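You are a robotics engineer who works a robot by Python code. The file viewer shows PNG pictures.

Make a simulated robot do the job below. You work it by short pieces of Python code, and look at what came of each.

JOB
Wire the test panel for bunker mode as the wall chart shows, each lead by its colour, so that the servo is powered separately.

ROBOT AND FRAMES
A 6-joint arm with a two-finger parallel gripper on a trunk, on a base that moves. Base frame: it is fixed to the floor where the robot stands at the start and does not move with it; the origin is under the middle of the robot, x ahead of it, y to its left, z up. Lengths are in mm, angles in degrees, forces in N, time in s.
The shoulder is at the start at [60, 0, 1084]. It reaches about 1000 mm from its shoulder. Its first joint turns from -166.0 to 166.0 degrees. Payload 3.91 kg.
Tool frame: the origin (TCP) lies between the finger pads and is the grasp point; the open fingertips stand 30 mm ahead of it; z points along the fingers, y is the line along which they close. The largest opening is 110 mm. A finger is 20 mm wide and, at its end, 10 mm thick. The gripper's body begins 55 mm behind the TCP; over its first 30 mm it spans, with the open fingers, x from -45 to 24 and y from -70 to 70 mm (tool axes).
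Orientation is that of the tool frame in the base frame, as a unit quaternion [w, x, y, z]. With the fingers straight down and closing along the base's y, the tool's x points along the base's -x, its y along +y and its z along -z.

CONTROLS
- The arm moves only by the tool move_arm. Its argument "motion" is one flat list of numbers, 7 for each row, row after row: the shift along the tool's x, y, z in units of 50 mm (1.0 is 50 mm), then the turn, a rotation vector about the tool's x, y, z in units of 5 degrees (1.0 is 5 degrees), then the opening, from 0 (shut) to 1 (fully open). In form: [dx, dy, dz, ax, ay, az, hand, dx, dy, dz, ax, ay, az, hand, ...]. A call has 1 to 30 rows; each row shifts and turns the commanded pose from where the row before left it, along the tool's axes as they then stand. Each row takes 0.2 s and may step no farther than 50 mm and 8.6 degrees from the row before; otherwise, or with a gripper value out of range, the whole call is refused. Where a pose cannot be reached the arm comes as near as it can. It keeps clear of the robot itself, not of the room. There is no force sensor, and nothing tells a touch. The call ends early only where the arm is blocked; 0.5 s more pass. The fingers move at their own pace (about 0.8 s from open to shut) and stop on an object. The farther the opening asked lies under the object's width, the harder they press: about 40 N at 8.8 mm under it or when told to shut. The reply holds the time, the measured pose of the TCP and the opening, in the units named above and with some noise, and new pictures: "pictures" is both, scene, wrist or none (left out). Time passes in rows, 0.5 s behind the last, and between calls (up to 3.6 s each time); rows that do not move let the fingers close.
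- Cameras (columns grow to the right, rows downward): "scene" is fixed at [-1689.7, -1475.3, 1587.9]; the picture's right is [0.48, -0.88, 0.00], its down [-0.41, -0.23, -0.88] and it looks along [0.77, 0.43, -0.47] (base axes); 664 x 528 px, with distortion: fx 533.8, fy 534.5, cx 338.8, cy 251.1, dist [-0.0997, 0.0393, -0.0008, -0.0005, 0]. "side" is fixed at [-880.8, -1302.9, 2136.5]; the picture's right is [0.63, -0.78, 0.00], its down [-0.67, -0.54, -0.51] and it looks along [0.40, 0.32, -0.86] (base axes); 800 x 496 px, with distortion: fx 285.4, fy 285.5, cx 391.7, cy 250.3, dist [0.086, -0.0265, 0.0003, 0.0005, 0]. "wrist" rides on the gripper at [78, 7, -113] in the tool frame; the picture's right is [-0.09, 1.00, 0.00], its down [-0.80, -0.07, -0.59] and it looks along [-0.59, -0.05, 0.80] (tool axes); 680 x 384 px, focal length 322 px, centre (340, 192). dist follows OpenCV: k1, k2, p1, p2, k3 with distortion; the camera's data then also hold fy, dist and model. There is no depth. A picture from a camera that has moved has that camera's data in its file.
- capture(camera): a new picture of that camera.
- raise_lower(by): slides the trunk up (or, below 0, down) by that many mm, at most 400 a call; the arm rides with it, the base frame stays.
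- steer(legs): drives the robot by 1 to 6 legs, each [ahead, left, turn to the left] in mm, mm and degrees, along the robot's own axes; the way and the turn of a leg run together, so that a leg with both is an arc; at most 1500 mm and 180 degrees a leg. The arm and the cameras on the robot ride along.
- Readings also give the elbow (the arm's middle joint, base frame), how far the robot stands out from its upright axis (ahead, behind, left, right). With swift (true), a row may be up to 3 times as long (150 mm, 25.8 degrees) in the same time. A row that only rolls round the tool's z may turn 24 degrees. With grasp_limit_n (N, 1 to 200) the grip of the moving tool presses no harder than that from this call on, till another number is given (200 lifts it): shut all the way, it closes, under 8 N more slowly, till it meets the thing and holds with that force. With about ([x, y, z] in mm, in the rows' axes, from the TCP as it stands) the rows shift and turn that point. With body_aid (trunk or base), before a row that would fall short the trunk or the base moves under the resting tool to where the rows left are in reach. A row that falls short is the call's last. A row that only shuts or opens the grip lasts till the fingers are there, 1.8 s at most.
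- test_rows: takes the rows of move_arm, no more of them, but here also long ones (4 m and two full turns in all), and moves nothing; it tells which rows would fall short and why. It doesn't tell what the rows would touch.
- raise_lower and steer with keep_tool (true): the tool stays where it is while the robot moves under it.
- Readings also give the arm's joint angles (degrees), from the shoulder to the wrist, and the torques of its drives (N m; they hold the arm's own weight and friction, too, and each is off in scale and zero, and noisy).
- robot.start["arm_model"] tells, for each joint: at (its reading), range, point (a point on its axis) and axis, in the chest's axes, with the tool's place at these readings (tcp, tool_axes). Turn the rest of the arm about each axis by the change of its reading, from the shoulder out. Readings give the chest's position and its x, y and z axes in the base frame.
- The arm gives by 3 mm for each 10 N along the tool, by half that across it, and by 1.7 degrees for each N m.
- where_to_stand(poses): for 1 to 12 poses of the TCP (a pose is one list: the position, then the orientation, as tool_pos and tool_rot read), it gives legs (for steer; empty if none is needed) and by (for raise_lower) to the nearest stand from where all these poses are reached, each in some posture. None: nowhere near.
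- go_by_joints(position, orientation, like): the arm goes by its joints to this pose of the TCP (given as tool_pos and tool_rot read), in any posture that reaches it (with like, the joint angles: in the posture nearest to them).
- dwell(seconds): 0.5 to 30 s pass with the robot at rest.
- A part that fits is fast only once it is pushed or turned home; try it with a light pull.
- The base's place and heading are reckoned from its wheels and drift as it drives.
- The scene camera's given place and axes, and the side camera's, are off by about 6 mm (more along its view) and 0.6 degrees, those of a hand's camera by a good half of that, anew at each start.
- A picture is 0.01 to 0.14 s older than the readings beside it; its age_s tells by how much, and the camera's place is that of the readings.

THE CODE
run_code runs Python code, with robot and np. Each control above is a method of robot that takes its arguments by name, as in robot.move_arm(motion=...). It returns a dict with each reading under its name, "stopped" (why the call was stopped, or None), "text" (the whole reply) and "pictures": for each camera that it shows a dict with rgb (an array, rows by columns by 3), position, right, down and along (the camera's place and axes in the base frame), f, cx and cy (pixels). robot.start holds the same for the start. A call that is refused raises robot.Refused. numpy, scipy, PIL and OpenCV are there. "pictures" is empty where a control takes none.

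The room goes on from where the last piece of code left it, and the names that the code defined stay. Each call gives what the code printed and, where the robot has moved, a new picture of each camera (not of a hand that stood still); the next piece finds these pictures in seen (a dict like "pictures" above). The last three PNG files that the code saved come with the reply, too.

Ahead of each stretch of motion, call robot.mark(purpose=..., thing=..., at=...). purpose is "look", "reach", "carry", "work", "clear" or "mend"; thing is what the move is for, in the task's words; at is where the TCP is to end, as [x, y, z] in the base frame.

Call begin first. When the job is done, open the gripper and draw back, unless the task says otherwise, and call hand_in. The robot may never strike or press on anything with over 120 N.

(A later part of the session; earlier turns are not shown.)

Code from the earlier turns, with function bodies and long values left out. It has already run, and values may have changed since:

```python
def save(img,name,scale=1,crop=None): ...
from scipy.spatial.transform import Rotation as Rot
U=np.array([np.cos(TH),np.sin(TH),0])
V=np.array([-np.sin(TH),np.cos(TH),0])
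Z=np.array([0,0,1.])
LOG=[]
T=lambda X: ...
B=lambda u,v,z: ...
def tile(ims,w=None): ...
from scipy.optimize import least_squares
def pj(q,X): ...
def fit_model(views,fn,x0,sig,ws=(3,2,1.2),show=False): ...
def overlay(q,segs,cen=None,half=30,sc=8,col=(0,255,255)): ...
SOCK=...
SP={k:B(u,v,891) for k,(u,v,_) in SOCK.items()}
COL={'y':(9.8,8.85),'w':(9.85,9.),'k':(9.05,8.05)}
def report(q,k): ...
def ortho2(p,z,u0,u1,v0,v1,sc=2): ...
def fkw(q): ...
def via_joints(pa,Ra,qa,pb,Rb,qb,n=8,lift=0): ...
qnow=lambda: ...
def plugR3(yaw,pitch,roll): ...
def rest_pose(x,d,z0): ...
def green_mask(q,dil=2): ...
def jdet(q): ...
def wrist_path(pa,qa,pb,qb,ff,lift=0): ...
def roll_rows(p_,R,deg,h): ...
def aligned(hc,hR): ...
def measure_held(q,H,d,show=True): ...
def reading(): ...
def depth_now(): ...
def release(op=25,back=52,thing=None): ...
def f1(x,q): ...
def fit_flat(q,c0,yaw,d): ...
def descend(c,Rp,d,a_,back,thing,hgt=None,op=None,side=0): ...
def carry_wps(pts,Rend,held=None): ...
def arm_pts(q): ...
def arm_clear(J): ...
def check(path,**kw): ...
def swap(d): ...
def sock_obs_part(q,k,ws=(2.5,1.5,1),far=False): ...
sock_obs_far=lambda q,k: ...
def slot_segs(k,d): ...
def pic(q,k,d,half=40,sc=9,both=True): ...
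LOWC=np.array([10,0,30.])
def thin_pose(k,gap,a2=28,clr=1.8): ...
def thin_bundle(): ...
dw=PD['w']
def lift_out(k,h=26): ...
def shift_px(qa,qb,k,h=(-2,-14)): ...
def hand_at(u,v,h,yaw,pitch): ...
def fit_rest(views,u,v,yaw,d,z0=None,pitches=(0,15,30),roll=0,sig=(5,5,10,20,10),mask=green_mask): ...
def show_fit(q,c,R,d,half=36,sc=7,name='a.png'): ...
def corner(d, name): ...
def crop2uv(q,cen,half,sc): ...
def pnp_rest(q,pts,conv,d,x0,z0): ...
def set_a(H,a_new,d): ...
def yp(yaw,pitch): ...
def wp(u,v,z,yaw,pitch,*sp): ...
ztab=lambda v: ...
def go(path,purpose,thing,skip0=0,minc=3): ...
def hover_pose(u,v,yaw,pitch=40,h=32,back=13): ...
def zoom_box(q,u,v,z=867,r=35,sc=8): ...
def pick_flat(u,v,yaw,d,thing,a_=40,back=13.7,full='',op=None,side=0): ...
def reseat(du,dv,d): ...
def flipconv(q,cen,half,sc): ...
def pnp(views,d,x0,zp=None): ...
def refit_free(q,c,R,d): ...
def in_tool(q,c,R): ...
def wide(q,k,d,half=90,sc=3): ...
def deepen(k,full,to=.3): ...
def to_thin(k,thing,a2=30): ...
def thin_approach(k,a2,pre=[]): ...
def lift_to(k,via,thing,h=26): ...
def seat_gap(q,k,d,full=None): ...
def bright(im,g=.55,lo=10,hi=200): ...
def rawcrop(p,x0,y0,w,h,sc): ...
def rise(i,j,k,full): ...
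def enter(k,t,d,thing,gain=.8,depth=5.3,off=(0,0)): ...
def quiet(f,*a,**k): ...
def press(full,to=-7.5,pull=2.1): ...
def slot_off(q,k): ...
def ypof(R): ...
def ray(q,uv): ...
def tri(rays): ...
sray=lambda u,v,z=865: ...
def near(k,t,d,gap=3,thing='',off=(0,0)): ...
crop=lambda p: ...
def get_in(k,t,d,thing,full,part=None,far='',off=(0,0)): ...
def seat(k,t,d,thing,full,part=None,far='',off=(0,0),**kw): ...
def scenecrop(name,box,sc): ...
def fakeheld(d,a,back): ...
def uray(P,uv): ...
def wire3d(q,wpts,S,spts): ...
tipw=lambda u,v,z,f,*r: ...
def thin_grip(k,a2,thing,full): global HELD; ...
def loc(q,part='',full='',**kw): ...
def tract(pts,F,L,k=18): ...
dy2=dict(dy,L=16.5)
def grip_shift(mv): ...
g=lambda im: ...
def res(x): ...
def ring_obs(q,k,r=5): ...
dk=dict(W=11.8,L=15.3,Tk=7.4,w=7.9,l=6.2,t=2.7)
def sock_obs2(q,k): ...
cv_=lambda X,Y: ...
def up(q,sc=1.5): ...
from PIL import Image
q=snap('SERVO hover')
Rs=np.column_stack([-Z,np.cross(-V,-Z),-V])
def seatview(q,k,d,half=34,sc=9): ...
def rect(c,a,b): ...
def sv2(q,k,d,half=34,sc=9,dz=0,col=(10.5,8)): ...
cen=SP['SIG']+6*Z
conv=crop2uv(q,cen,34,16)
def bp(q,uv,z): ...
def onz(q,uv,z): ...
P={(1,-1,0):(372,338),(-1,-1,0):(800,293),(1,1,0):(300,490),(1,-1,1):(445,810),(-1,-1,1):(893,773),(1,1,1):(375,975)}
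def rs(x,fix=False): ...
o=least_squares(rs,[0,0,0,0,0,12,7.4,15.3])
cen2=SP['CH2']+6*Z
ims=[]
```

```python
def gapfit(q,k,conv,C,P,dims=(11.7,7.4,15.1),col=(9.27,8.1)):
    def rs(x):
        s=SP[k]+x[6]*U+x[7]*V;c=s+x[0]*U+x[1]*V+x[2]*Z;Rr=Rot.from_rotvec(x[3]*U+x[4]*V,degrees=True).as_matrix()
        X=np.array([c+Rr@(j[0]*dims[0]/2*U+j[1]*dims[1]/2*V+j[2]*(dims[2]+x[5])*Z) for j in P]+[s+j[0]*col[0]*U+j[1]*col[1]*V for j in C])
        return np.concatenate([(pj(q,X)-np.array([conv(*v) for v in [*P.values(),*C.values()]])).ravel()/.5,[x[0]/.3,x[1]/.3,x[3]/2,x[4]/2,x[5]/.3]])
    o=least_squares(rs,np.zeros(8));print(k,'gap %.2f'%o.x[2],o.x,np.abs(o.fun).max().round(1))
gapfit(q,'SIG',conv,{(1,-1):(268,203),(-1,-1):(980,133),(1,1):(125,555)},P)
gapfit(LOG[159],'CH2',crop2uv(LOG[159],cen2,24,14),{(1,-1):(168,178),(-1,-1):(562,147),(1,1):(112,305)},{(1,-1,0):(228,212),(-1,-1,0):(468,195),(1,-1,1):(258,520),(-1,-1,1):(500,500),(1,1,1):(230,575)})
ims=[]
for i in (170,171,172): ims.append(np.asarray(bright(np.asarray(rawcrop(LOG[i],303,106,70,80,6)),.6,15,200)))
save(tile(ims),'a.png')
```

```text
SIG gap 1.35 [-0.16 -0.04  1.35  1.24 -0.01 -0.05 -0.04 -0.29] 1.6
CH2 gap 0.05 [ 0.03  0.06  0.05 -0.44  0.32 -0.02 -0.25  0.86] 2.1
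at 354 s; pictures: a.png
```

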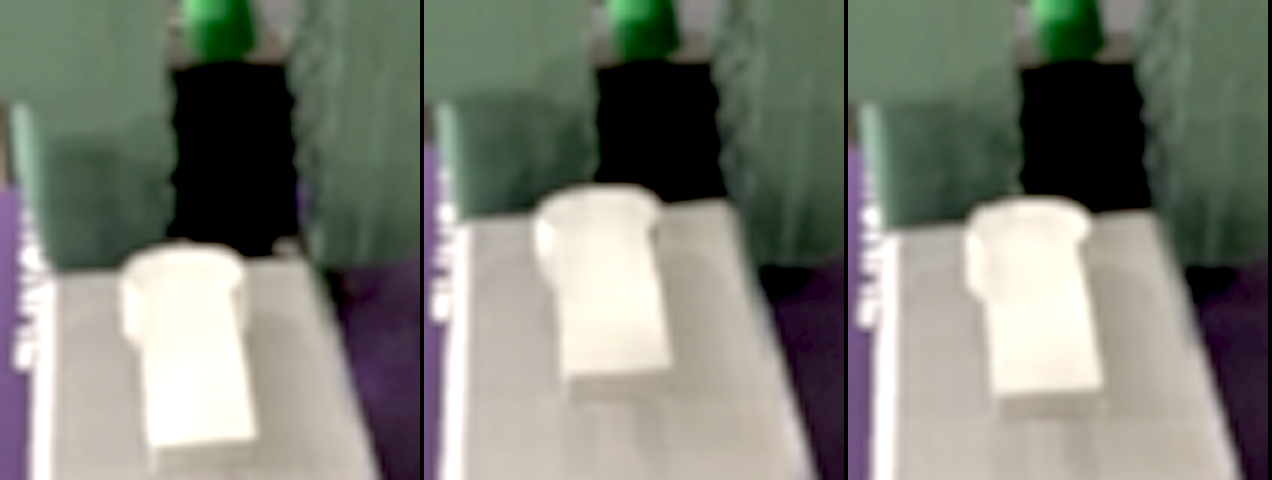

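```python
for nm,k,ish,ip in (('CH2','CH2',150,154),('RADIO','RADIO',158,163),('SIG','SIG',167,171)):
    l=LOG[ip];H=(l['hR'].T@(SP[k]-l['hp']),l['hR'].T@Rs)
    print(nm,'low finger z %.2f'%(l['hp']+l['hR']@LOWC)[2],'H0',H[0])
    H2=measure_held(LOG[ish],H,dk,show=False)
    for j in (ip-1,ip,ip+1): print('  ',j,T(LOG[j]['hp']+LOG[j]['hR']@H2[0])-T(SP[k]),'raw',T(LOG[j]['rp']+LOG[j]['rR']@H2[0])-T(SP[k]) if 'rp' in LOG[j] else '', 'tp',T(LOG[j]['tp']))
```

```text
CH2 low finger z 891.91 H0 [ 1.34 -0.11 37.73]
nose [-0.03  0.18  7.8 ] e 0.05 rear [-0.41]
held [ 1.32 -0.29 37.71] a=41.1 finger clearance 0.1
   153 [0.28 0.02 2.41] raw [  -5.56 -118.53   58.68] tp [ 556.06 -161.88  924.9 ]
   154 [ 0.18 -0.    0.03] raw [  -6.73 -120.02   53.87] tp [ 556.1  -162.49  920.9 ]
   155 [0.22 0.04 0.26] raw [  -5.33 -118.62   57.05] tp [ 556.7  -161.53  922.1 ]
RADIO low finger z 892.52 H0 [ 2.1  -0.13 37.87]
nose [0.24 0.   7.94] e 0.09 rear [0.2]
held [ 2.26 -0.13 38.06] a=41.1 finger clearance 1.0
   162 [-0.09 -0.03  3.76] raw [  -8.77 -118.54   59.62] tp [ 618.68 -201.11  925.9 ]
   163 [ 0.   -0.   -0.24] raw [  -7.91 -118.68   54.44] tp [ 618.44 -201.37  922.3 ]
   164 [0.02 0.02 0.09] raw [  -6.72 -118.45   56.84] tp [ 618.1  -199.91  922.6 ]
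SIG low finger z 891.93 H0 [ 0.98  0.25 36.94]
nose [-0.14  0.22  8.59] e 0.07 rear [0.1]
held [ 0.9   0.04 36.83] a=36.8 finger clearance 0.0
   170 [-0.42 -0.55  4.82] raw [  -6.07 -116.79   66.11] tp [ 555.88 -264.8   926.3 ]
   171 [ 0.22 -0.    0.14] raw [  -4.34 -116.35   63.5 ] tp [ 555.92 -264.07  921.1 ]
   172 [0.11 0.06 0.59] raw [  -5.52 -115.58   65.16] tp [ 556.3  -264.39  922.2 ]
at 354 s; pictures: none, as the robot has not moved
```

```python
q1,q2=seat('SERVO',-V,dk,'green lead','AUX CH3 MODE/p',part='',off=(0.05,.75))
```

```text
t 354.7 at [ 619.25 -236.19  930.  ] err [-0.49 -2.05 -0.87] deg 0.42 open 10.6 stopped None q [  12.4   53.2   74.6   42.2   68.9 -124.3] chestz 1085.9
loc res {'AUX': [-0.1, -0.3], 'CH3': [0.1, 0.1], 'MODE': [0.1, 0.1]} shift [-0.79 -0.08  0.21]
plug-sock [-0.32  1.03  8.74] cmd-hand [1.14 1.43 0.39] tilt [-0.12 -0.02 -0.11] torq [-1.43, -25.65, 0.75, -4.67, -0.58, 0.29, -0.04]
t 356.0 at [ 618.95 -235.34  923.3 ] err [-1.09 -0.97  0.08] deg 0.35 open 10.6 stopped None q [  12.6   54.1   74.4   42.8   68.5 -125.1] chestz 1085.9
   plug-sock [0.39 0.9  1.66] cmd 1.0 torq [ -0.03 -23.71  -4.13  -1.45  -0.24  -0.07]
weak ring CH3 0.5998052954673767
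loc res {'AUX': [-1.0, 0.1], 'CH3': [0.5, 0.1], 'MODE': [0.1, -0.1]} shift [ 1.31 -2.56  1.51]
!!! poor fit
plug-sock [ 1.79 -1.82  2.93] cmd-hand [-0.93  4.16 -1.38] tilt [ 0.08 -0.08  0.62] torq [-0.03, -23.71, 0.72, -4.13, -1.45, -0.24, -0.07]
t 357.0 at [ 618.84 -235.77  921.5 ] err [-1.19 -1.41  6.78] deg 0.54 open 10.6 stopped None q [  12.7   54.6   74.    43.    68.8 -125.3] chestz 1085.2
plug-sock [ 0.09  1.38 -0.52] cmd-hand [ 0.96  1.21 -6.24] tilt [ 0.55  0.04 -0.02] torq [1.24, -15.09, 0.8, -1.11, -2.72, -1.98, -0.2]
t 357.8 at [ 618.75 -235.38  921.8 ] err [-1.28 -1.02 -2.13] deg 0.51 open 10.6 stopped None q [  12.4   54.    74.7   42.6   68.  -125. ] chestz 1084.8
plug-sock [ 1.56 -2.56  1.18] cmd-hand [-0.53  4.69  0.93] tilt [-0.32 -0.16  0.28] torq [-1.19, -27.02, 0.37, -3.68, -0.66, 0.92, 0.0]
rose by 1.70 hm -0.4
at 358 s; pictures: scene, wrist, side, a.png
```

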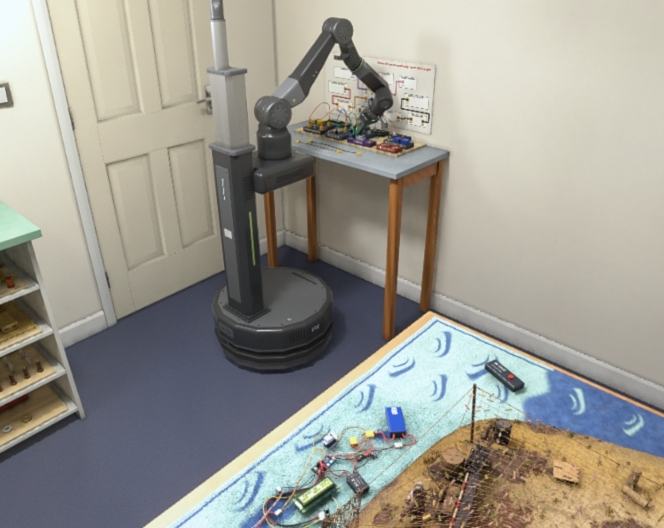

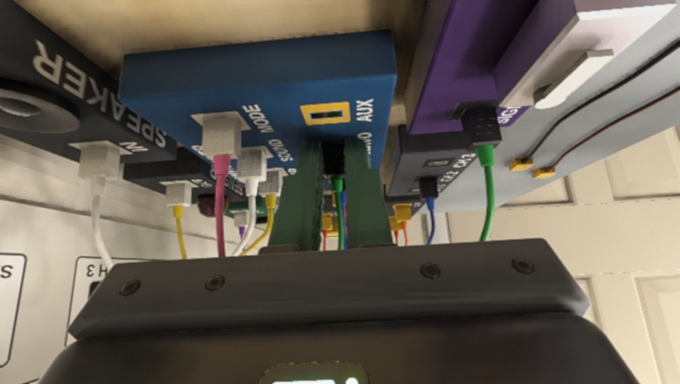

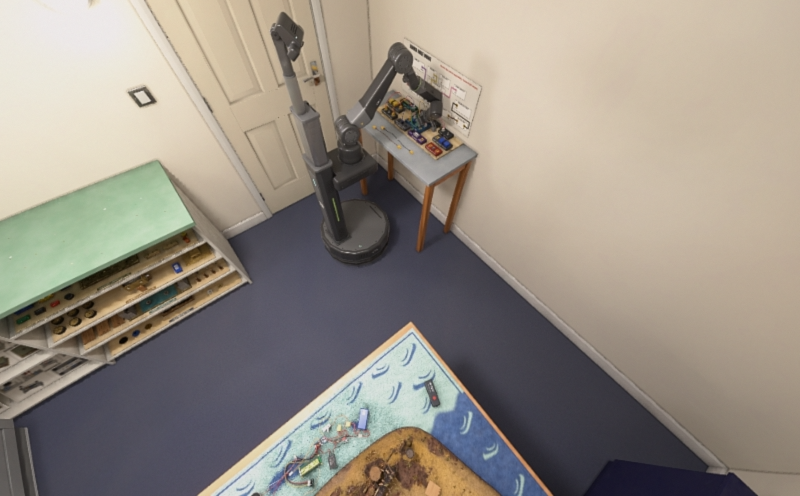

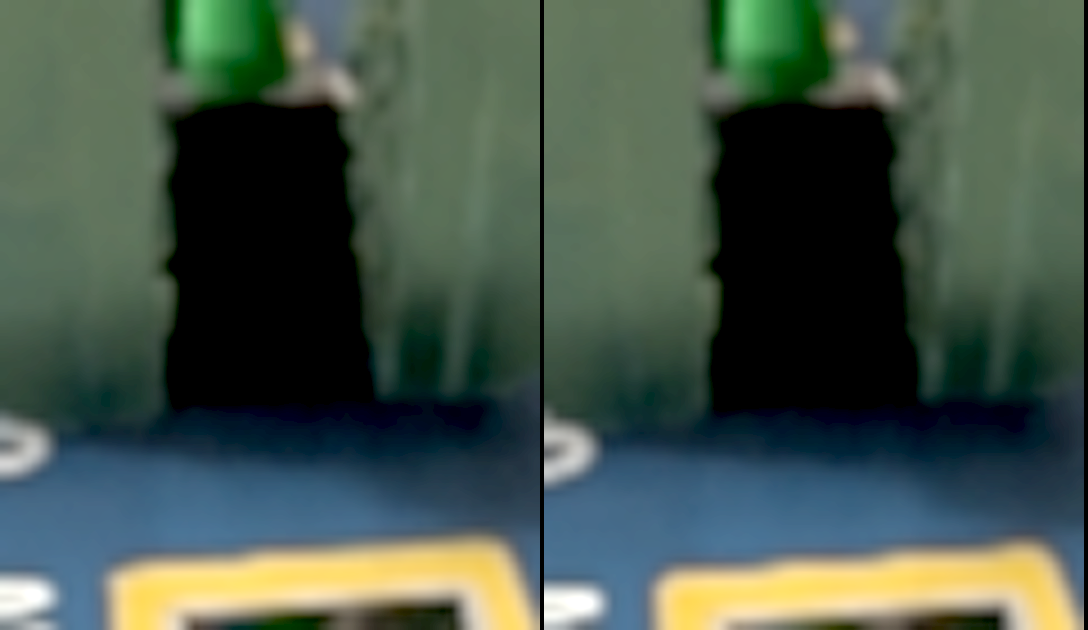

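```python
for l in (q1,q2):
    loc(l,full='AUX MODE/p SPK/p');report(l,'SERVO')
qq=dict(q2);qq['rgb']=np.asarray(bright(q2['rgb'],.5,5,170))
q1b=dict(q1);q1b['rgb']=np.asarray(bright(q1['rgb'],.5,5,170))
save(overlay(qq,[],cen=cen,half=34,sc=16),'a.png')
save(overlay(qq,[],cen=SP['SERVO']+4*Z,half=34,sc=16),'b.png')
```

```text
loc res {'AUX': [0.7, -0.0], 'MODE': [-3.3, 0.4], 'SPK': [0.0, -0.2]} shift [-3.49 -3.88  1.84]
!!! poor fit
plug-sock [-3.25 -2.9   1.53] cmd-hand [ 4.34  5.43 -8.32] tilt [ 0.46  0.04 -0.15] torq [-1.19, -27.02, 0.37, -3.68, -0.66, 0.92, 0.0]
loc res {'AUX': [0.1, -0.0], 'MODE': [-0.9, 0.1], 'SPK': [0.2, -0.0]} shift [ 2.17  0.78 -0.3 ]
!!! poor fit
plug-sock [ 2.74  1.46 -0.91] cmd-hand [-1.57  0.65  2.99] tilt [-0.37 -0.15 -0.08] torq [-1.19, -27.02, 0.37, -3.68, -0.66, 0.92, 0.0]
at 358 s; pictures: a.png, b.png
```

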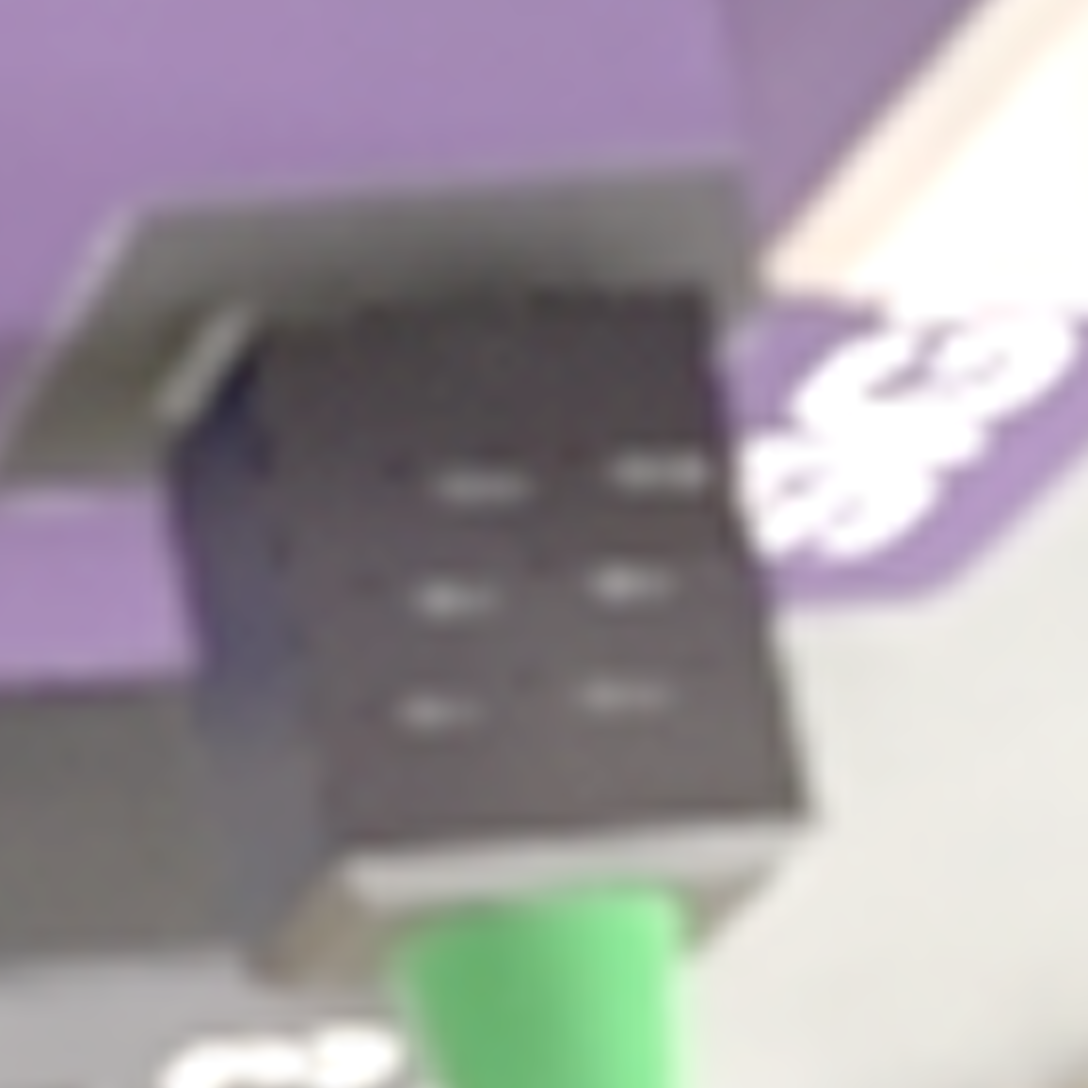

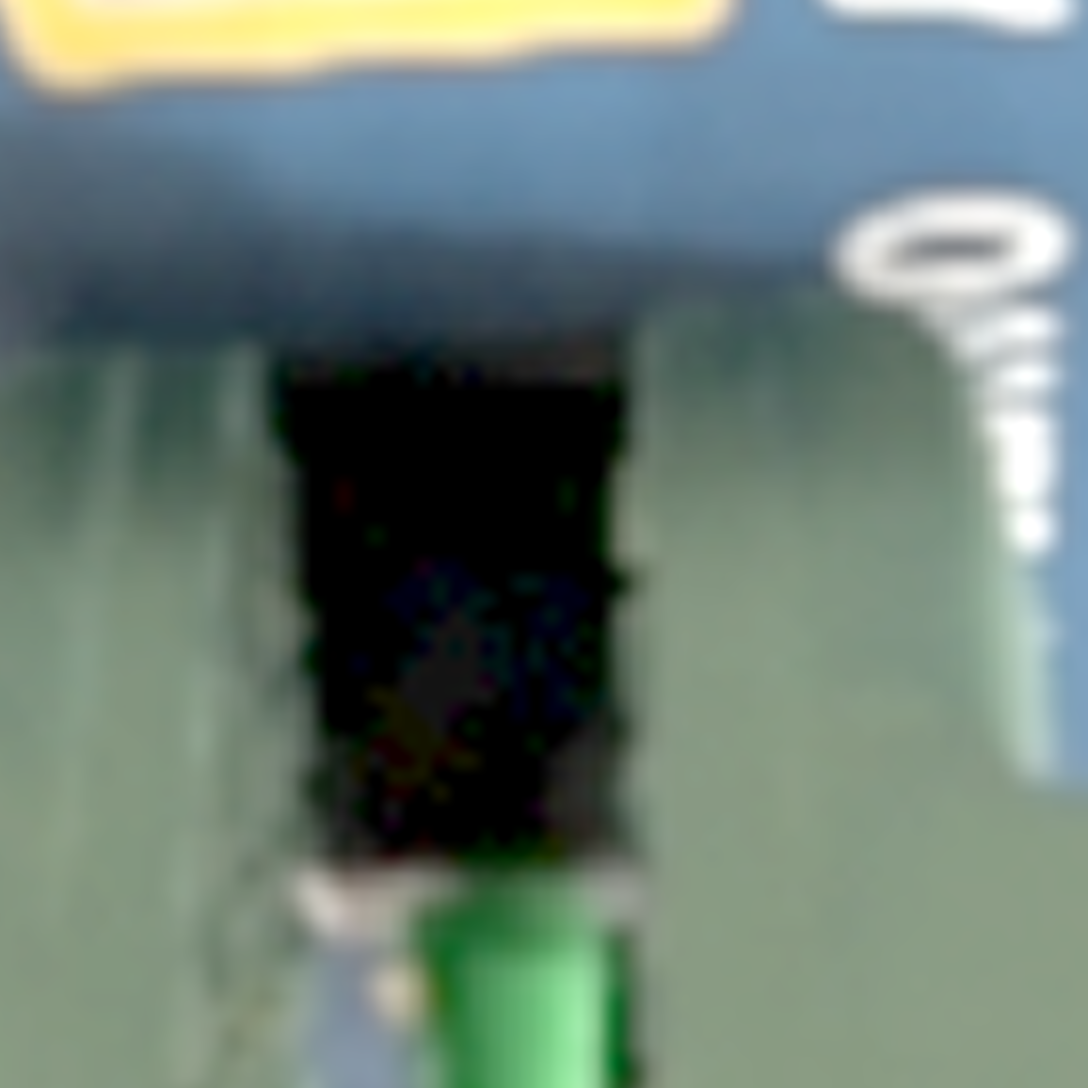

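```python
print([(i,l.get('name')) for i,l in enumerate(LOG)])
print(list(SP.keys()))
```

```text
[(0, 'after steer'), (1, 'chart1'), (2, 'S1'), (3, 'H red n'), (4, 'red n down'), (5, 'red n shut'), (6, 'red n hover'), (7, 'red n near'), (8, 'red n in'), (9, 'red n push'), (10, 'red n push2'), (11, 'red n pull'), (12, 'red f look'), (13, 'red f hover'), (14, 'red f down'), (15, 'red f shut'), (16, 'red f hover2'), (17, 'BAT near'), (18, 'press'), (19, 'pull'), (20, 'pur n hover'), (21, 'purple lead down'), (22, 'pur n shut'), (23, 'pur LCD hover'), (24, 'LCD near'), (25, 'pur fixture'), (26, 'pur fixture2'), (27, 'pur fixture open'), (28, 'pur thin hover'), (29, 'pur thin down'), (30, 'pur thin shut'), (31, 'pur DATA hover'), (32, 'DATA near'), (33, 'press'), (34, 'pull'), (35, 'pull2'), (36, 'pur f look'), (37, 'pur f cage'), (38, 'pur f slid'), (39, 'pur f steep'), (40, 'pur f steep shut'), (41, 'pur f turned'), (42, 'pur f leaned'), (43, 'pur f down2'), (44, 'pur f shut'), (45, 'pur LCD hover2'), (46, 'LCD near'), (47, 'press'), (48, 'pull'), (49, 'yel R hover'), (50, 'yellow lead down'), (51, 'yellow lead shut'), (52, 'yel IR hover'), (53, 'IR near'), (54, 'stuck'), (55, 'IR retry'), (56, 'press'), (57, 'pull'), (58, 'yel L hover'), (59, 'yellow lead down'), (60, 'yel L shut'), (61, 'yel SOUND hover'), (62, 'SOUND near'), (63, 'entered'), (64, 'fixture'), (65, 'yel retreat'), (66, 'yel thin hover'), (67, 'thin down'), (68, 'thin shut'), (69, 'SENS hover'), (70, 'SENS near'), (71, 'entered'), (72, 'press'), (73, 'pull'), (74, 'press'), (75, 'pull'), (76, 'x'), (77, 'white R hover'), (78, 'white lead down'), (79, 'white lead shut'), (80, 'SOUND hover'), (81, 'SOUND near'), (82, 'entered'), (83, 'entered'), (84, 'entered'), (85, 'press'), (86, 'pull'), (87, 'pull2'), (88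, 'SOUND clear'), (89, 'entered'), (90, 'press'), (91, 'pull'), (92, 'white L hover'), (93, 'white lead down'), (94, 'white L shut'), (95, 'MODE hover'), (96, 'MODE near'), (97, 'entered'), (98, 'fixture'), (99, 'white thin hover'), (100, 'thin down'), (101, 'thin shut'), (102, 'SPK hover'), (103, 'SPK near'), (104, 'entered'), (105, 'press'), (106, 'pull'), (107, 'pink R hover'), (108, 'pink lead down'), (109, 'pink lead shut'), (110, 'MODE hover'), (111, 'MODE near'), (112, 'entered'), (113, 'fixture'), (114, 'pink thin hover'), (115, 'thin down'), (116, 'thin shut'), (117, 'MSW hover'), (118, 'MSW near'), (119, 'entered'), (120, 'press'), (121, 'pull'), (122, 'pink L hover'), (123, 'pink L near'), (124, 'pink L down'), (125, 'pink L shut'), (126, 'MODE hover'), (127, 'MODE near'), (128, 'entered'), (129, 'press'), (130, 'pull'), (131, 'orange hover'), (132, 'orange lead down'), (133, 'orange lead shut'), (134, 'SWOUT hover'), (135, 'SWOUT near'), (136, 'entered'), (137, 'press'), (138, 'pull'), (139, 'orange 2 hover'), (140, 'orange 2 near'), (141, 'orange 2 down'), (142, 'orange 2 shut'), (143, 'POWER hover'), (144, 'POWER near'), (145, 'entered'), (146, 'press'), (147, 'pull'), (148, 'blue R hover'), (149, 'blue lead down'), (150, 'blue R shut'), (151, 'CH2 hover'), (152, 'CH2 near'), (153, 'entered'), (154, 'press'), (155, 'pull'), (156, 'blue L hover'), (157, 'blue lead down'), (158, 'blue L shut'), (159, 'RADIO hover'), (160, 'RADIO near'), (161, 'entered'), (162, 'entered'), (163, 'press'), (164, 'pull'), (165, 'green hover'), (166, 'green lead down'), (167, 'green lead shut'), (168, 'SIG hover'), (169, 'SIG near'), (170, 'entered'), (171, 'press'), (172, 'pull'), (173, 'green 2 hover'), (174, 'green lead down'), (175, 'green 2 shut'), (176, 'SERVO hover'), (177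, 'SERVO near'), (178, 'entered'), (179, 'press'), (180, 'pull')]
['DATA', 'SENS', 'SPK', 'MSW', 'LCD', 'IR', 'SOUND', 'MODE', 'POWER', 'RADIO', 'SERVO', 'AUX', 'BAT', 'SBAT', 'SWIN', 'SWOUT', 'CH1', 'CH2', 'CH3', 'SIG', 'SPOW', 'ROUT', 'RIN']
at 358 s; pictures: none, as the robot has not moved
```

```python
after=dict(SWIN=11,BAT=19,DATA=35,LCD=48,IR=57,SENS=76,SOUND=91,SPK=106,MSW=121,MODE=130,SWOUT=138,POWER=147,CH2=155,RADIO=164)
def views(k,n=6):
    out=[]
    for i in range(after[k]+1,len(LOG)):
        l=LOG[i]
        if 'rgb' not in l: continue
        d=(SP[k]-l['position'])@l['along']
        if d<30: continue
        uv=pj(l,SP[k])[0]
        if 20<uv[0]<660 and 12<uv[1]<232 and not(275<uv[0]<395 and uv[1]>135): out.append((round(float(d)),i))
    return sorted(out)[:n]
for k in after: print(k,views(k))
```

```text
SWIN [(120, 18), (120, 19), (123, 17), (128, 16), (191, 39), (349, 48)]
BAT [(148, 29), (148, 30), (174, 28), (201, 137), (201, 138), (202, 135)]
DATA [(159, 74), (160, 72), (160, 73), (160, 75), (160, 76), (162, 70)]
LCD [(106, 74), (107, 72), (107, 73), (107, 75), (107, 76), (162, 101)]
IR [(108, 72), (108, 74), (108, 76), (109, 73), (109, 75), (110, 71)]
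SENS [(152, 146), (152, 147), (154, 145), (155, 144), (160, 143), (163, 105)]
SOUND [(102, 146), (102, 147), (104, 144), (104, 145), (107, 105), (107, 106)]
SPK [(121, 163), (121, 164), (122, 161), (122, 162), (123, 160), (127, 159)]
MSW [(313, 140)]
MODE [(101, 163), (101, 164), (102, 161), (102, 162), (103, 160), (134, 180)]
SWOUT [(275, 146), (275, 147), (276, 144), (276, 145), (281, 143), (308, 164)]
POWER [(170, 154), (170, 155), (171, 153), (173, 152), (178, 151), (211, 159)]
CH2 [(205, 163), (205, 164), (206, 161), (206, 162), (207, 160), (211, 159)]
RADIO [(212, 176), (235, 171), (235, 172), (237, 170), (241, 169), (246, 168)]
at 358 s; pictures: none, as the robot has not moved
```

```python
from PIL import ImageDraw
def foot(k,i,half=30,sc=7,g=.7,hi=240):
    l=LOG[i];d=(SP[k]-l['position'])@l['along'];h=int(round(15*322/d));s=max(1,int(round(210/h)))
    qq=dict(l);qq['rgb']=np.asarray(bright(l['rgb'],g,5,hi))
    im=Image.fromarray(np.asarray(overlay(qq,[],cen=SP[k]+5*Z,half=h,sc=s))).resize((420,420),Image.LANCZOS);ImageDraw.Draw(im).text((4,4),f'{k} {i}',fill=(255,0,0));return np.asarray(im)
def grid(L,n=3): 
    L=L+[np.zeros_like(L[0])]*(-len(L)%n);return np.vstack([np.hstack(L[i:i+n]) for i in range(0,len(L),n)])
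save(grid([foot(*x) for x in (('SWIN',18),('SWIN',16),('BAT',29),('BAT',28),('BAT',137),('DATA',74),('LCD',74),('IR',74),('SENS',146))]),'a.png')
save(grid([foot(*x) for x in (('SOUND',146),('SPK',163),('MODE',163),('SWOUT',146),('POWER',154),('POWER',151),('MSW',140),('RADIO',176),('IR',146))]),'b.png')
```

```text
at 358 s; pictures: a.png, b.png
```

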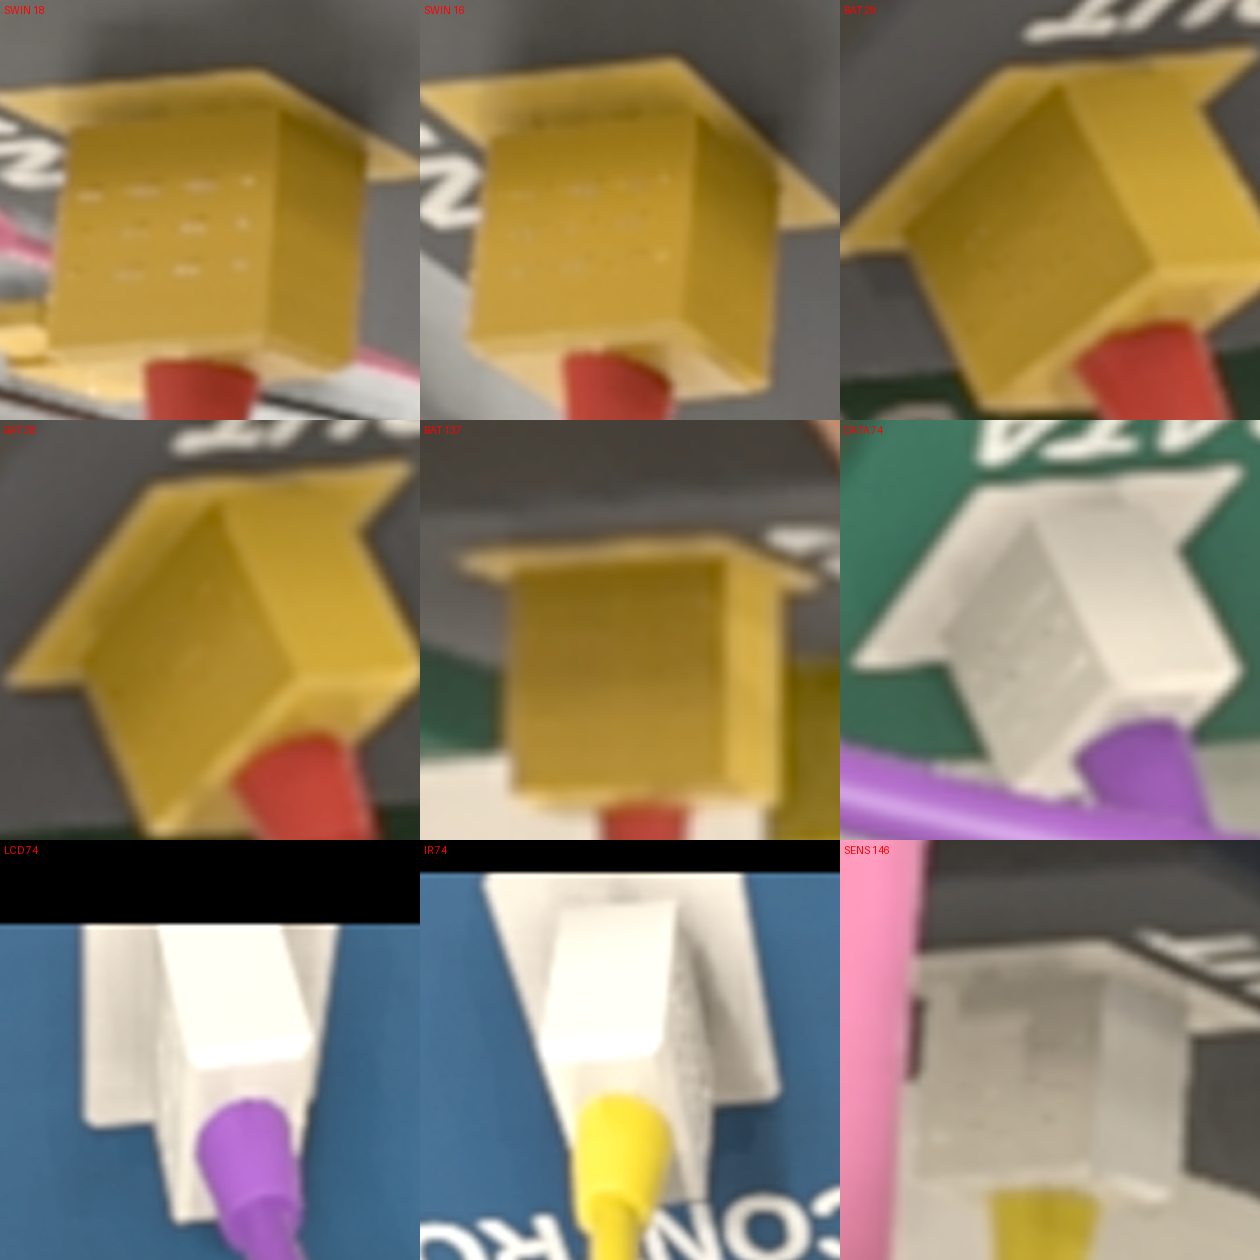

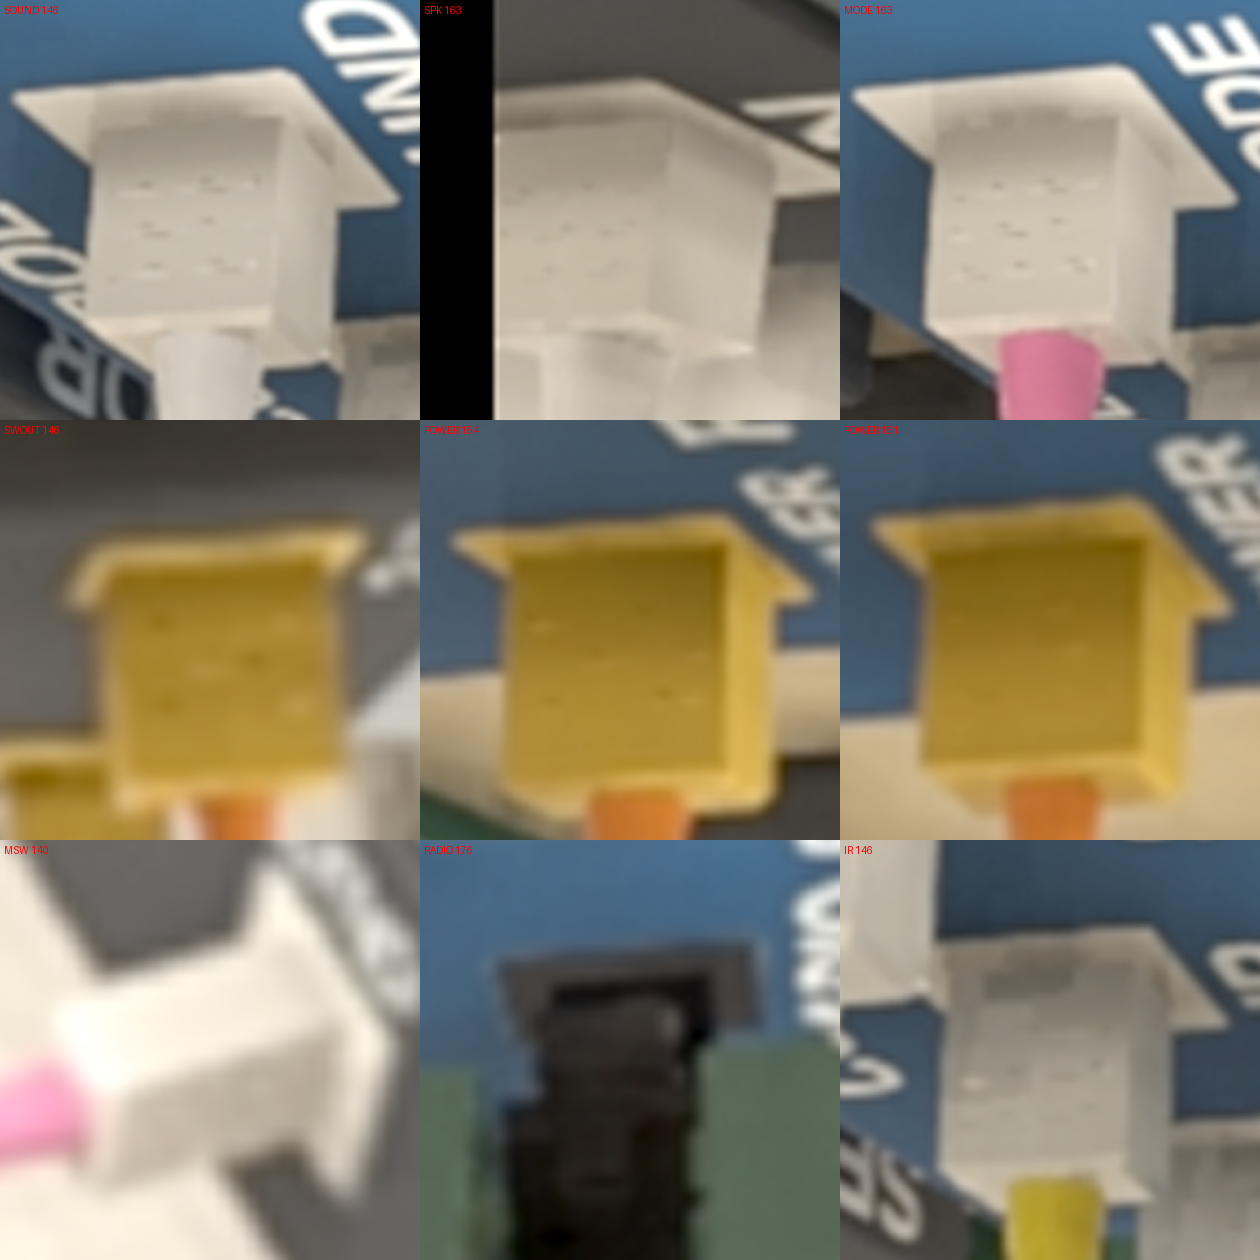

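```python
print(COL)
def hit_box(o,X,lo,hi):
    d=X-o;t0=(lo-o)/d;t1=(hi-o)/d;a=np.minimum(t0,t1).max();b=np.maximum(t0,t1).min();return a<b and a<1-1e-3
DD={'y':dy2,'w':dw,'k':dk}
def seat_segs(q,k,x,keep=None):
    ty=SOCK[k][2];d=DD[ty];cu,cv=COL[ty][:2];s=T(SP[k])+[x[0],x[1],0];cam=T(q['position'])
    lo=s+[-d['W']/2+x[3],-d['Tk']/2+x[4],x[2]];hi=s+[d['W']/2+x[3],d['Tk']/2+x[4],x[2]+d['L']]
    E=[]
    for ax in range(3):
        o=[i for i in range(3) if i!=ax]
        for i in (0,1):
            for j in (0,1):
                a=lo.copy();a[o[0]]=(lo,hi)[i][o[0]];a[o[1]]=(lo,hi)[j][o[1]];b=a.copy();b[ax]=hi[ax]
                n=1 if ax==1 else 3
                for m in range(n):
                    if ax==0 and j==1 and m==1: continue
                    E.append((a+(b-a)*(m+.12)/n,a+(b-a)*(m+.88)/n))
    Cc=[s+[i*cu,j*cv,0] for i,j in((1,1),(1,-1),(-1,-1),(-1,1))]
    for i in range(4):
        a,b=Cc[i],Cc[(i+1)%4]
        for m in range(4): E.append((a+(b-a)*(m+.1)/4,a+(b-a)*(m+.9)/4))
    if keep is None: return [i for i,(a,b) in enumerate(E) if not any(hit_box(cam,p,lo+.15,hi-.15) for p in(a,b))]
    return [(B(*E[i][0]),B(*E[i][1])) for i in keep]
def gap(k,i,ws=(2.5,1.6,1.1),x0=None):
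    l=LOG[i] if isinstance(i,int) else i;x0=np.zeros(5) if x0 is None else x0;keep=seat_segs(l,k,x0)
    x,e=fit_model([l],lambda x,q:seat_segs(q,k,x,keep),x0,[3,3,3,.25,.25],ws)
    d=(SP[k]-l['position'])@l['along'];h=int(round(16*322/d));s=max(1,int(round(210/h)))
    qq=dict(l);qq['rgb']=np.asarray(bright(l['rgb'],.7,5,245))
    im=Image.fromarray(np.asarray(overlay(qq,seat_segs(l,k,x,keep),cen=SP[k]+6*Z,half=h,sc=s,col=(255,0,0)))).resize((420,420),Image.LANCZOS);ImageDraw.Draw(im).text((4,4),f'{k} gap {x[2]:.2f}',fill=(255,0,0))
    print(k,i if isinstance(i,int) else '','gap %.2f'%x[2],x,'e %.2f'%e);return np.asarray(im)
save(grid([gap(*x) for x in (('SWIN',18),('SWIN',16),('BAT',29),('BAT',137),('DATA',74),('LCD',146),('IR',146),('SENS',146),('SIG',176))]),'a.png')
save(grid([gap(*x) for x in (('SOUND',146),('SPK',176),('MODE',163),('SWOUT',146),('POWER',154),('POWER',151),('MSW',140),('CH2',159),('MODE',176))]),'b.png')
```

```text
{'y': (9.8, 8.85), 'w': (9.85, 9.0), 'k': (9.05, 8.05)}
SWIN 18 gap 0.74 [ 1.68  1.54  0.74 -0.21  0.47] e 0.23
SWIN 16 gap -0.92 [-0.35 -0.68 -0.92 -1.46 -1.2 ] e 0.14
BAT 29 gap -0.46 [-0.6  -0.14 -0.46  0.33  0.36] e 0.15
BAT 137 gap -0.82 [-0.17 -0.22 -0.82 -0.23 -0.08] e 0.17
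DATA 74 gap -0.50 [-0.8   0.19 -0.5   0.48  0.54] e 0.17
LCD 146 gap -0.27 [ 0.25  0.34 -0.27  0.83  1.58] e 0.21
IR 146 gap -0.85 [ 0.26  0.38 -0.85  0.55  1.59] e 0.15
SENS 146 gap -0.28 [ 0.16  0.57 -0.28  0.31 -0.23] e 0.20
SIG 176 gap -0.01 [ 0.07 -0.04 -0.01 -1.05  1.22] e 0.14
SOUND 146 gap -0.98 [ 0.24  0.53 -0.98  0.69  1.11] e 0.22
SPK 176 gap -0.28 [-0.04  0.18 -0.28  0.49  0.24] e 0.11
MODE 163 gap -0.68 [ 0.2   0.38 -0.68  0.55  1.11] e 0.20
SWOUT 146 gap -1.07 [ 0.61 -1.19 -1.07  0.   -0.02] e 0.20
POWER 154 gap -0.41 [ 0.02 -0.09 -0.41  0.37  1.3 ] e 0.17
POWER 151 gap -1.59 [ 0.01 -0.04 -1.59  1.14  2.88] e 0.12
MSW 140 gap -0.58 [-0.76 -0.47 -0.58 -0.07  0.05] e 0.18
CH2 159 gap 0.06 [-0.03  0.2   0.06 -0.05  0.38] e 0.15
MODE 176 gap -0.57 [ 0.13  0.15 -0.57  0.4   1.1 ] e 0.18
at 358 s; pictures: a.png, b.png
```

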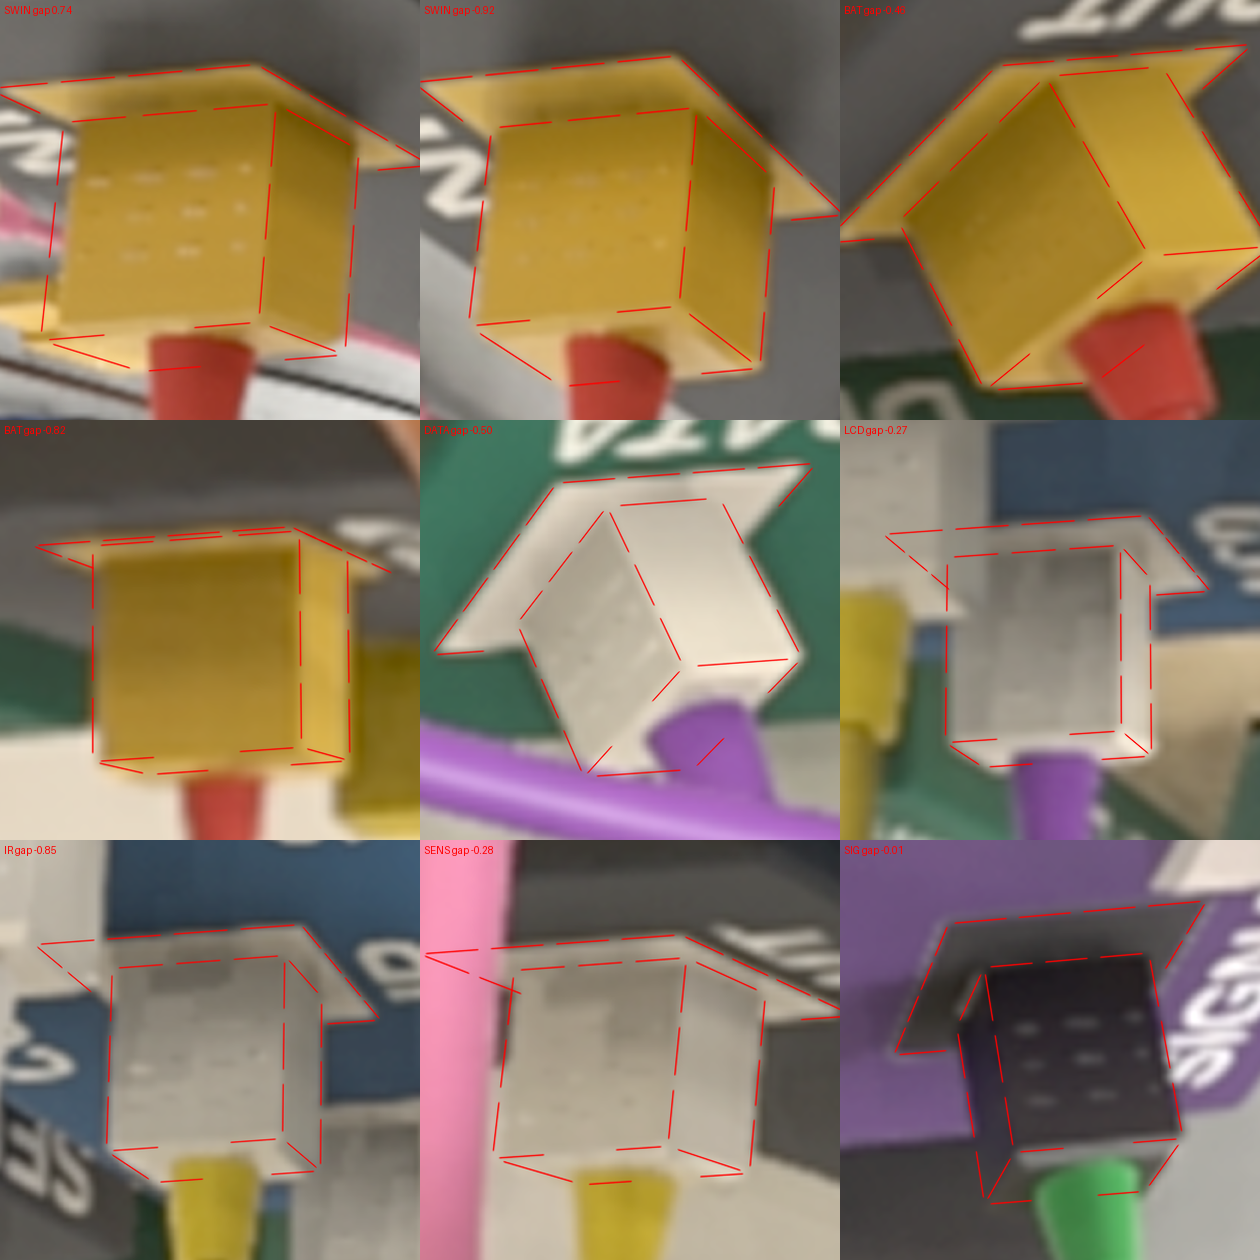

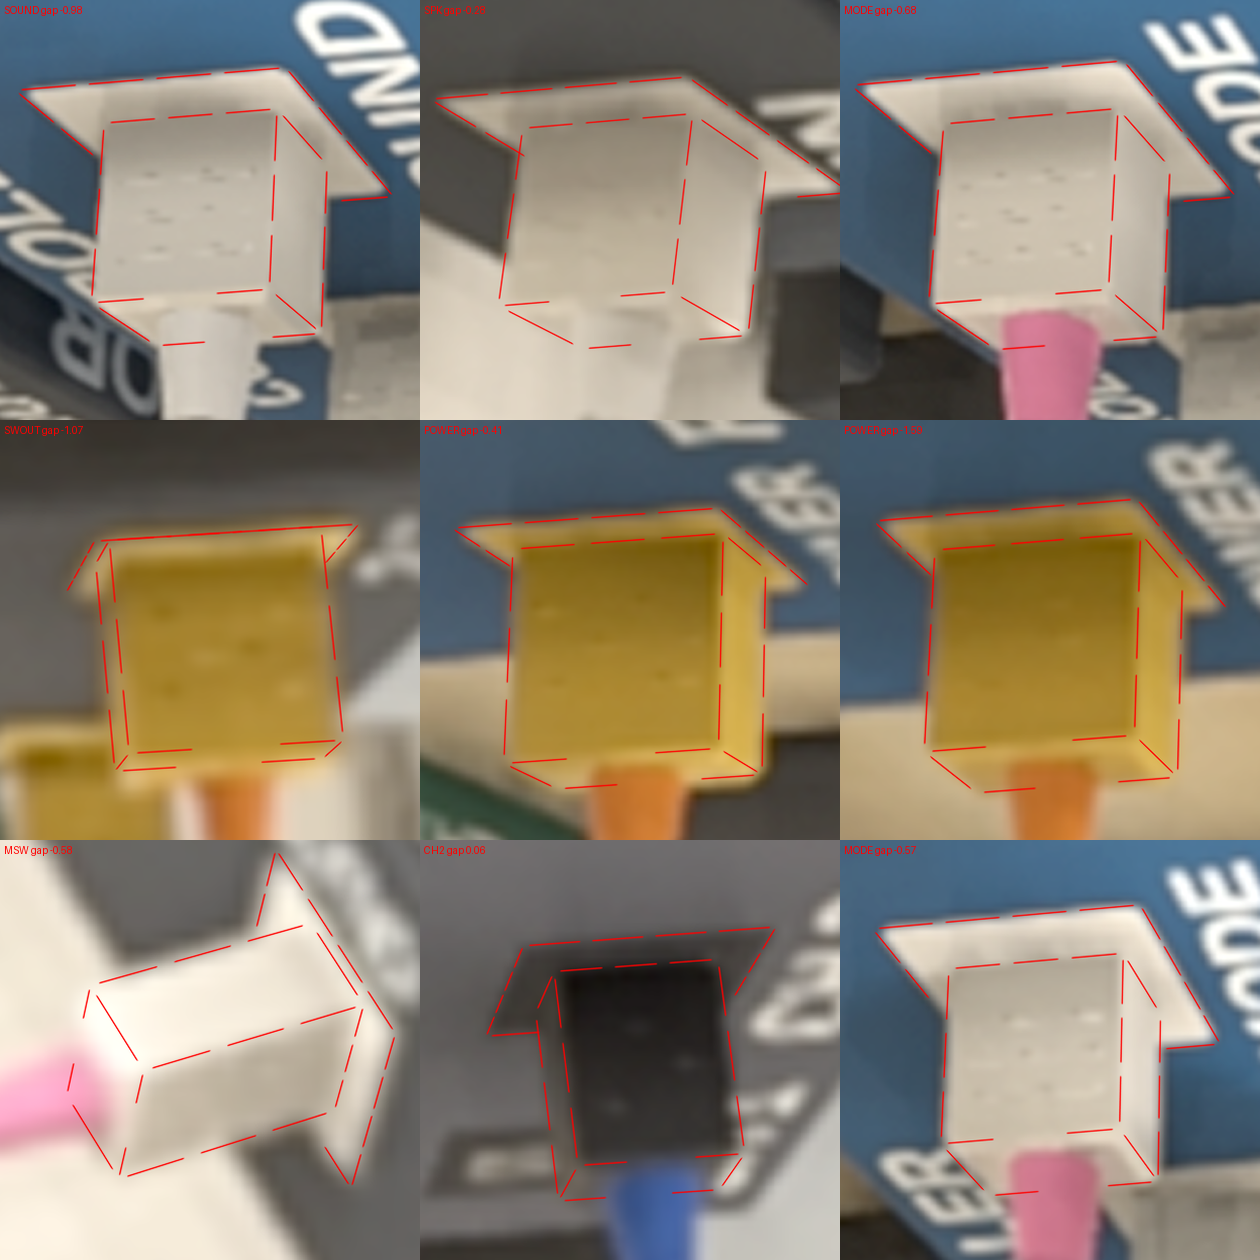

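```python
def gap(k,i,ws=(3,1.6,1.1),x0=(0,0,.3)):
    l=LOG[i] if isinstance(i,int) else i;pad=lambda x:np.r_[x,0,0];keep=seat_segs(l,k,pad(x0))
    x,e=fit_model([l],lambda x,q:seat_segs(q,k,pad(x),keep),x0,[3,3,3],ws)
    d=(SP[k]-l['position'])@l['along'];h=int(round(16*322/d));s=max(1,int(round(210/h)))
    qq=dict(l);qq['rgb']=np.asarray(bright(l['rgb'],.7,5,245))
    im=Image.fromarray(np.asarray(overlay(qq,seat_segs(l,k,pad(x),keep),cen=SP[k]+6*Z,half=h,sc=s,col=(255,0,0)))).resize((420,420),Image.LANCZOS);ImageDraw.Draw(im).text((4,4),f'{k} gap {x[2]:.2f}',fill=(255,0,0))
    print(k,i if isinstance(i,int) else '','gap %.2f'%x[2],x,'e %.2f'%e);return np.asarray(im)
save(grid([gap(*x) for x in (('SWIN',18),('SWIN',16),('BAT',29),('BAT',137),('DATA',74),('LCD',146),('IR',146),('SENS',146),('SIG',176))]),'a.png')
save(grid([gap(*x) for x in (('SOUND',146),('SPK',176),('MODE',163),('SWOUT',146),('POWER',154),('POWER',151),('MSW',140),('CH2',159),('MODE',176))]),'b.png')
```

```text
SWIN 18 gap 0.71 [1.39 1.83 0.71] e 0.36
SWIN 16 gap 0.10 [-0.57 -0.53  0.1 ] e 0.38
BAT 29 gap -0.21 [-0.6  -0.13 -0.21] e 0.17
BAT 137 gap -0.81 [-0.28 -0.09 -0.81] e 0.20
DATA 74 gap -0.06 [-0.86  0.25 -0.06] e 0.18
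LCD 146 gap 0.43 [0.44 0.11 0.43] e 0.32
IR 146 gap 0.06 [0.22 0.47 0.06] e 0.18
SENS 146 gap -0.17 [ 0.38  0.3  -0.17] e 0.27
SIG 176 gap 0.92 [-0.12 -0.3   0.92] e 0.42
SOUND 146 gap -0.24 [ 0.27  0.53 -0.24] e 0.25
SPK 176 gap -0.07 [ 0.08  0.03 -0.07] e 0.19
MODE 163 gap -0.02 [ 0.14  0.43 -0.02] e 0.34
SWOUT 146 gap -1.07 [ 0.61 -1.19 -1.07] e 0.22
POWER 154 gap -0.03 [-0.05  0.12 -0.03] e 0.22
POWER 151 gap -0.19 [-0.04  0.1  -0.19] e 0.22
MSW 140 gap -0.67 [-0.76 -0.47 -0.67] e 0.18
CH2 159 gap 0.22 [-0.01  0.23  0.22] e 0.15
MODE 176 gap 0.18 [0.12 0.17 0.18] e 0.17
at 358 s; pictures: a.png, b.png
```

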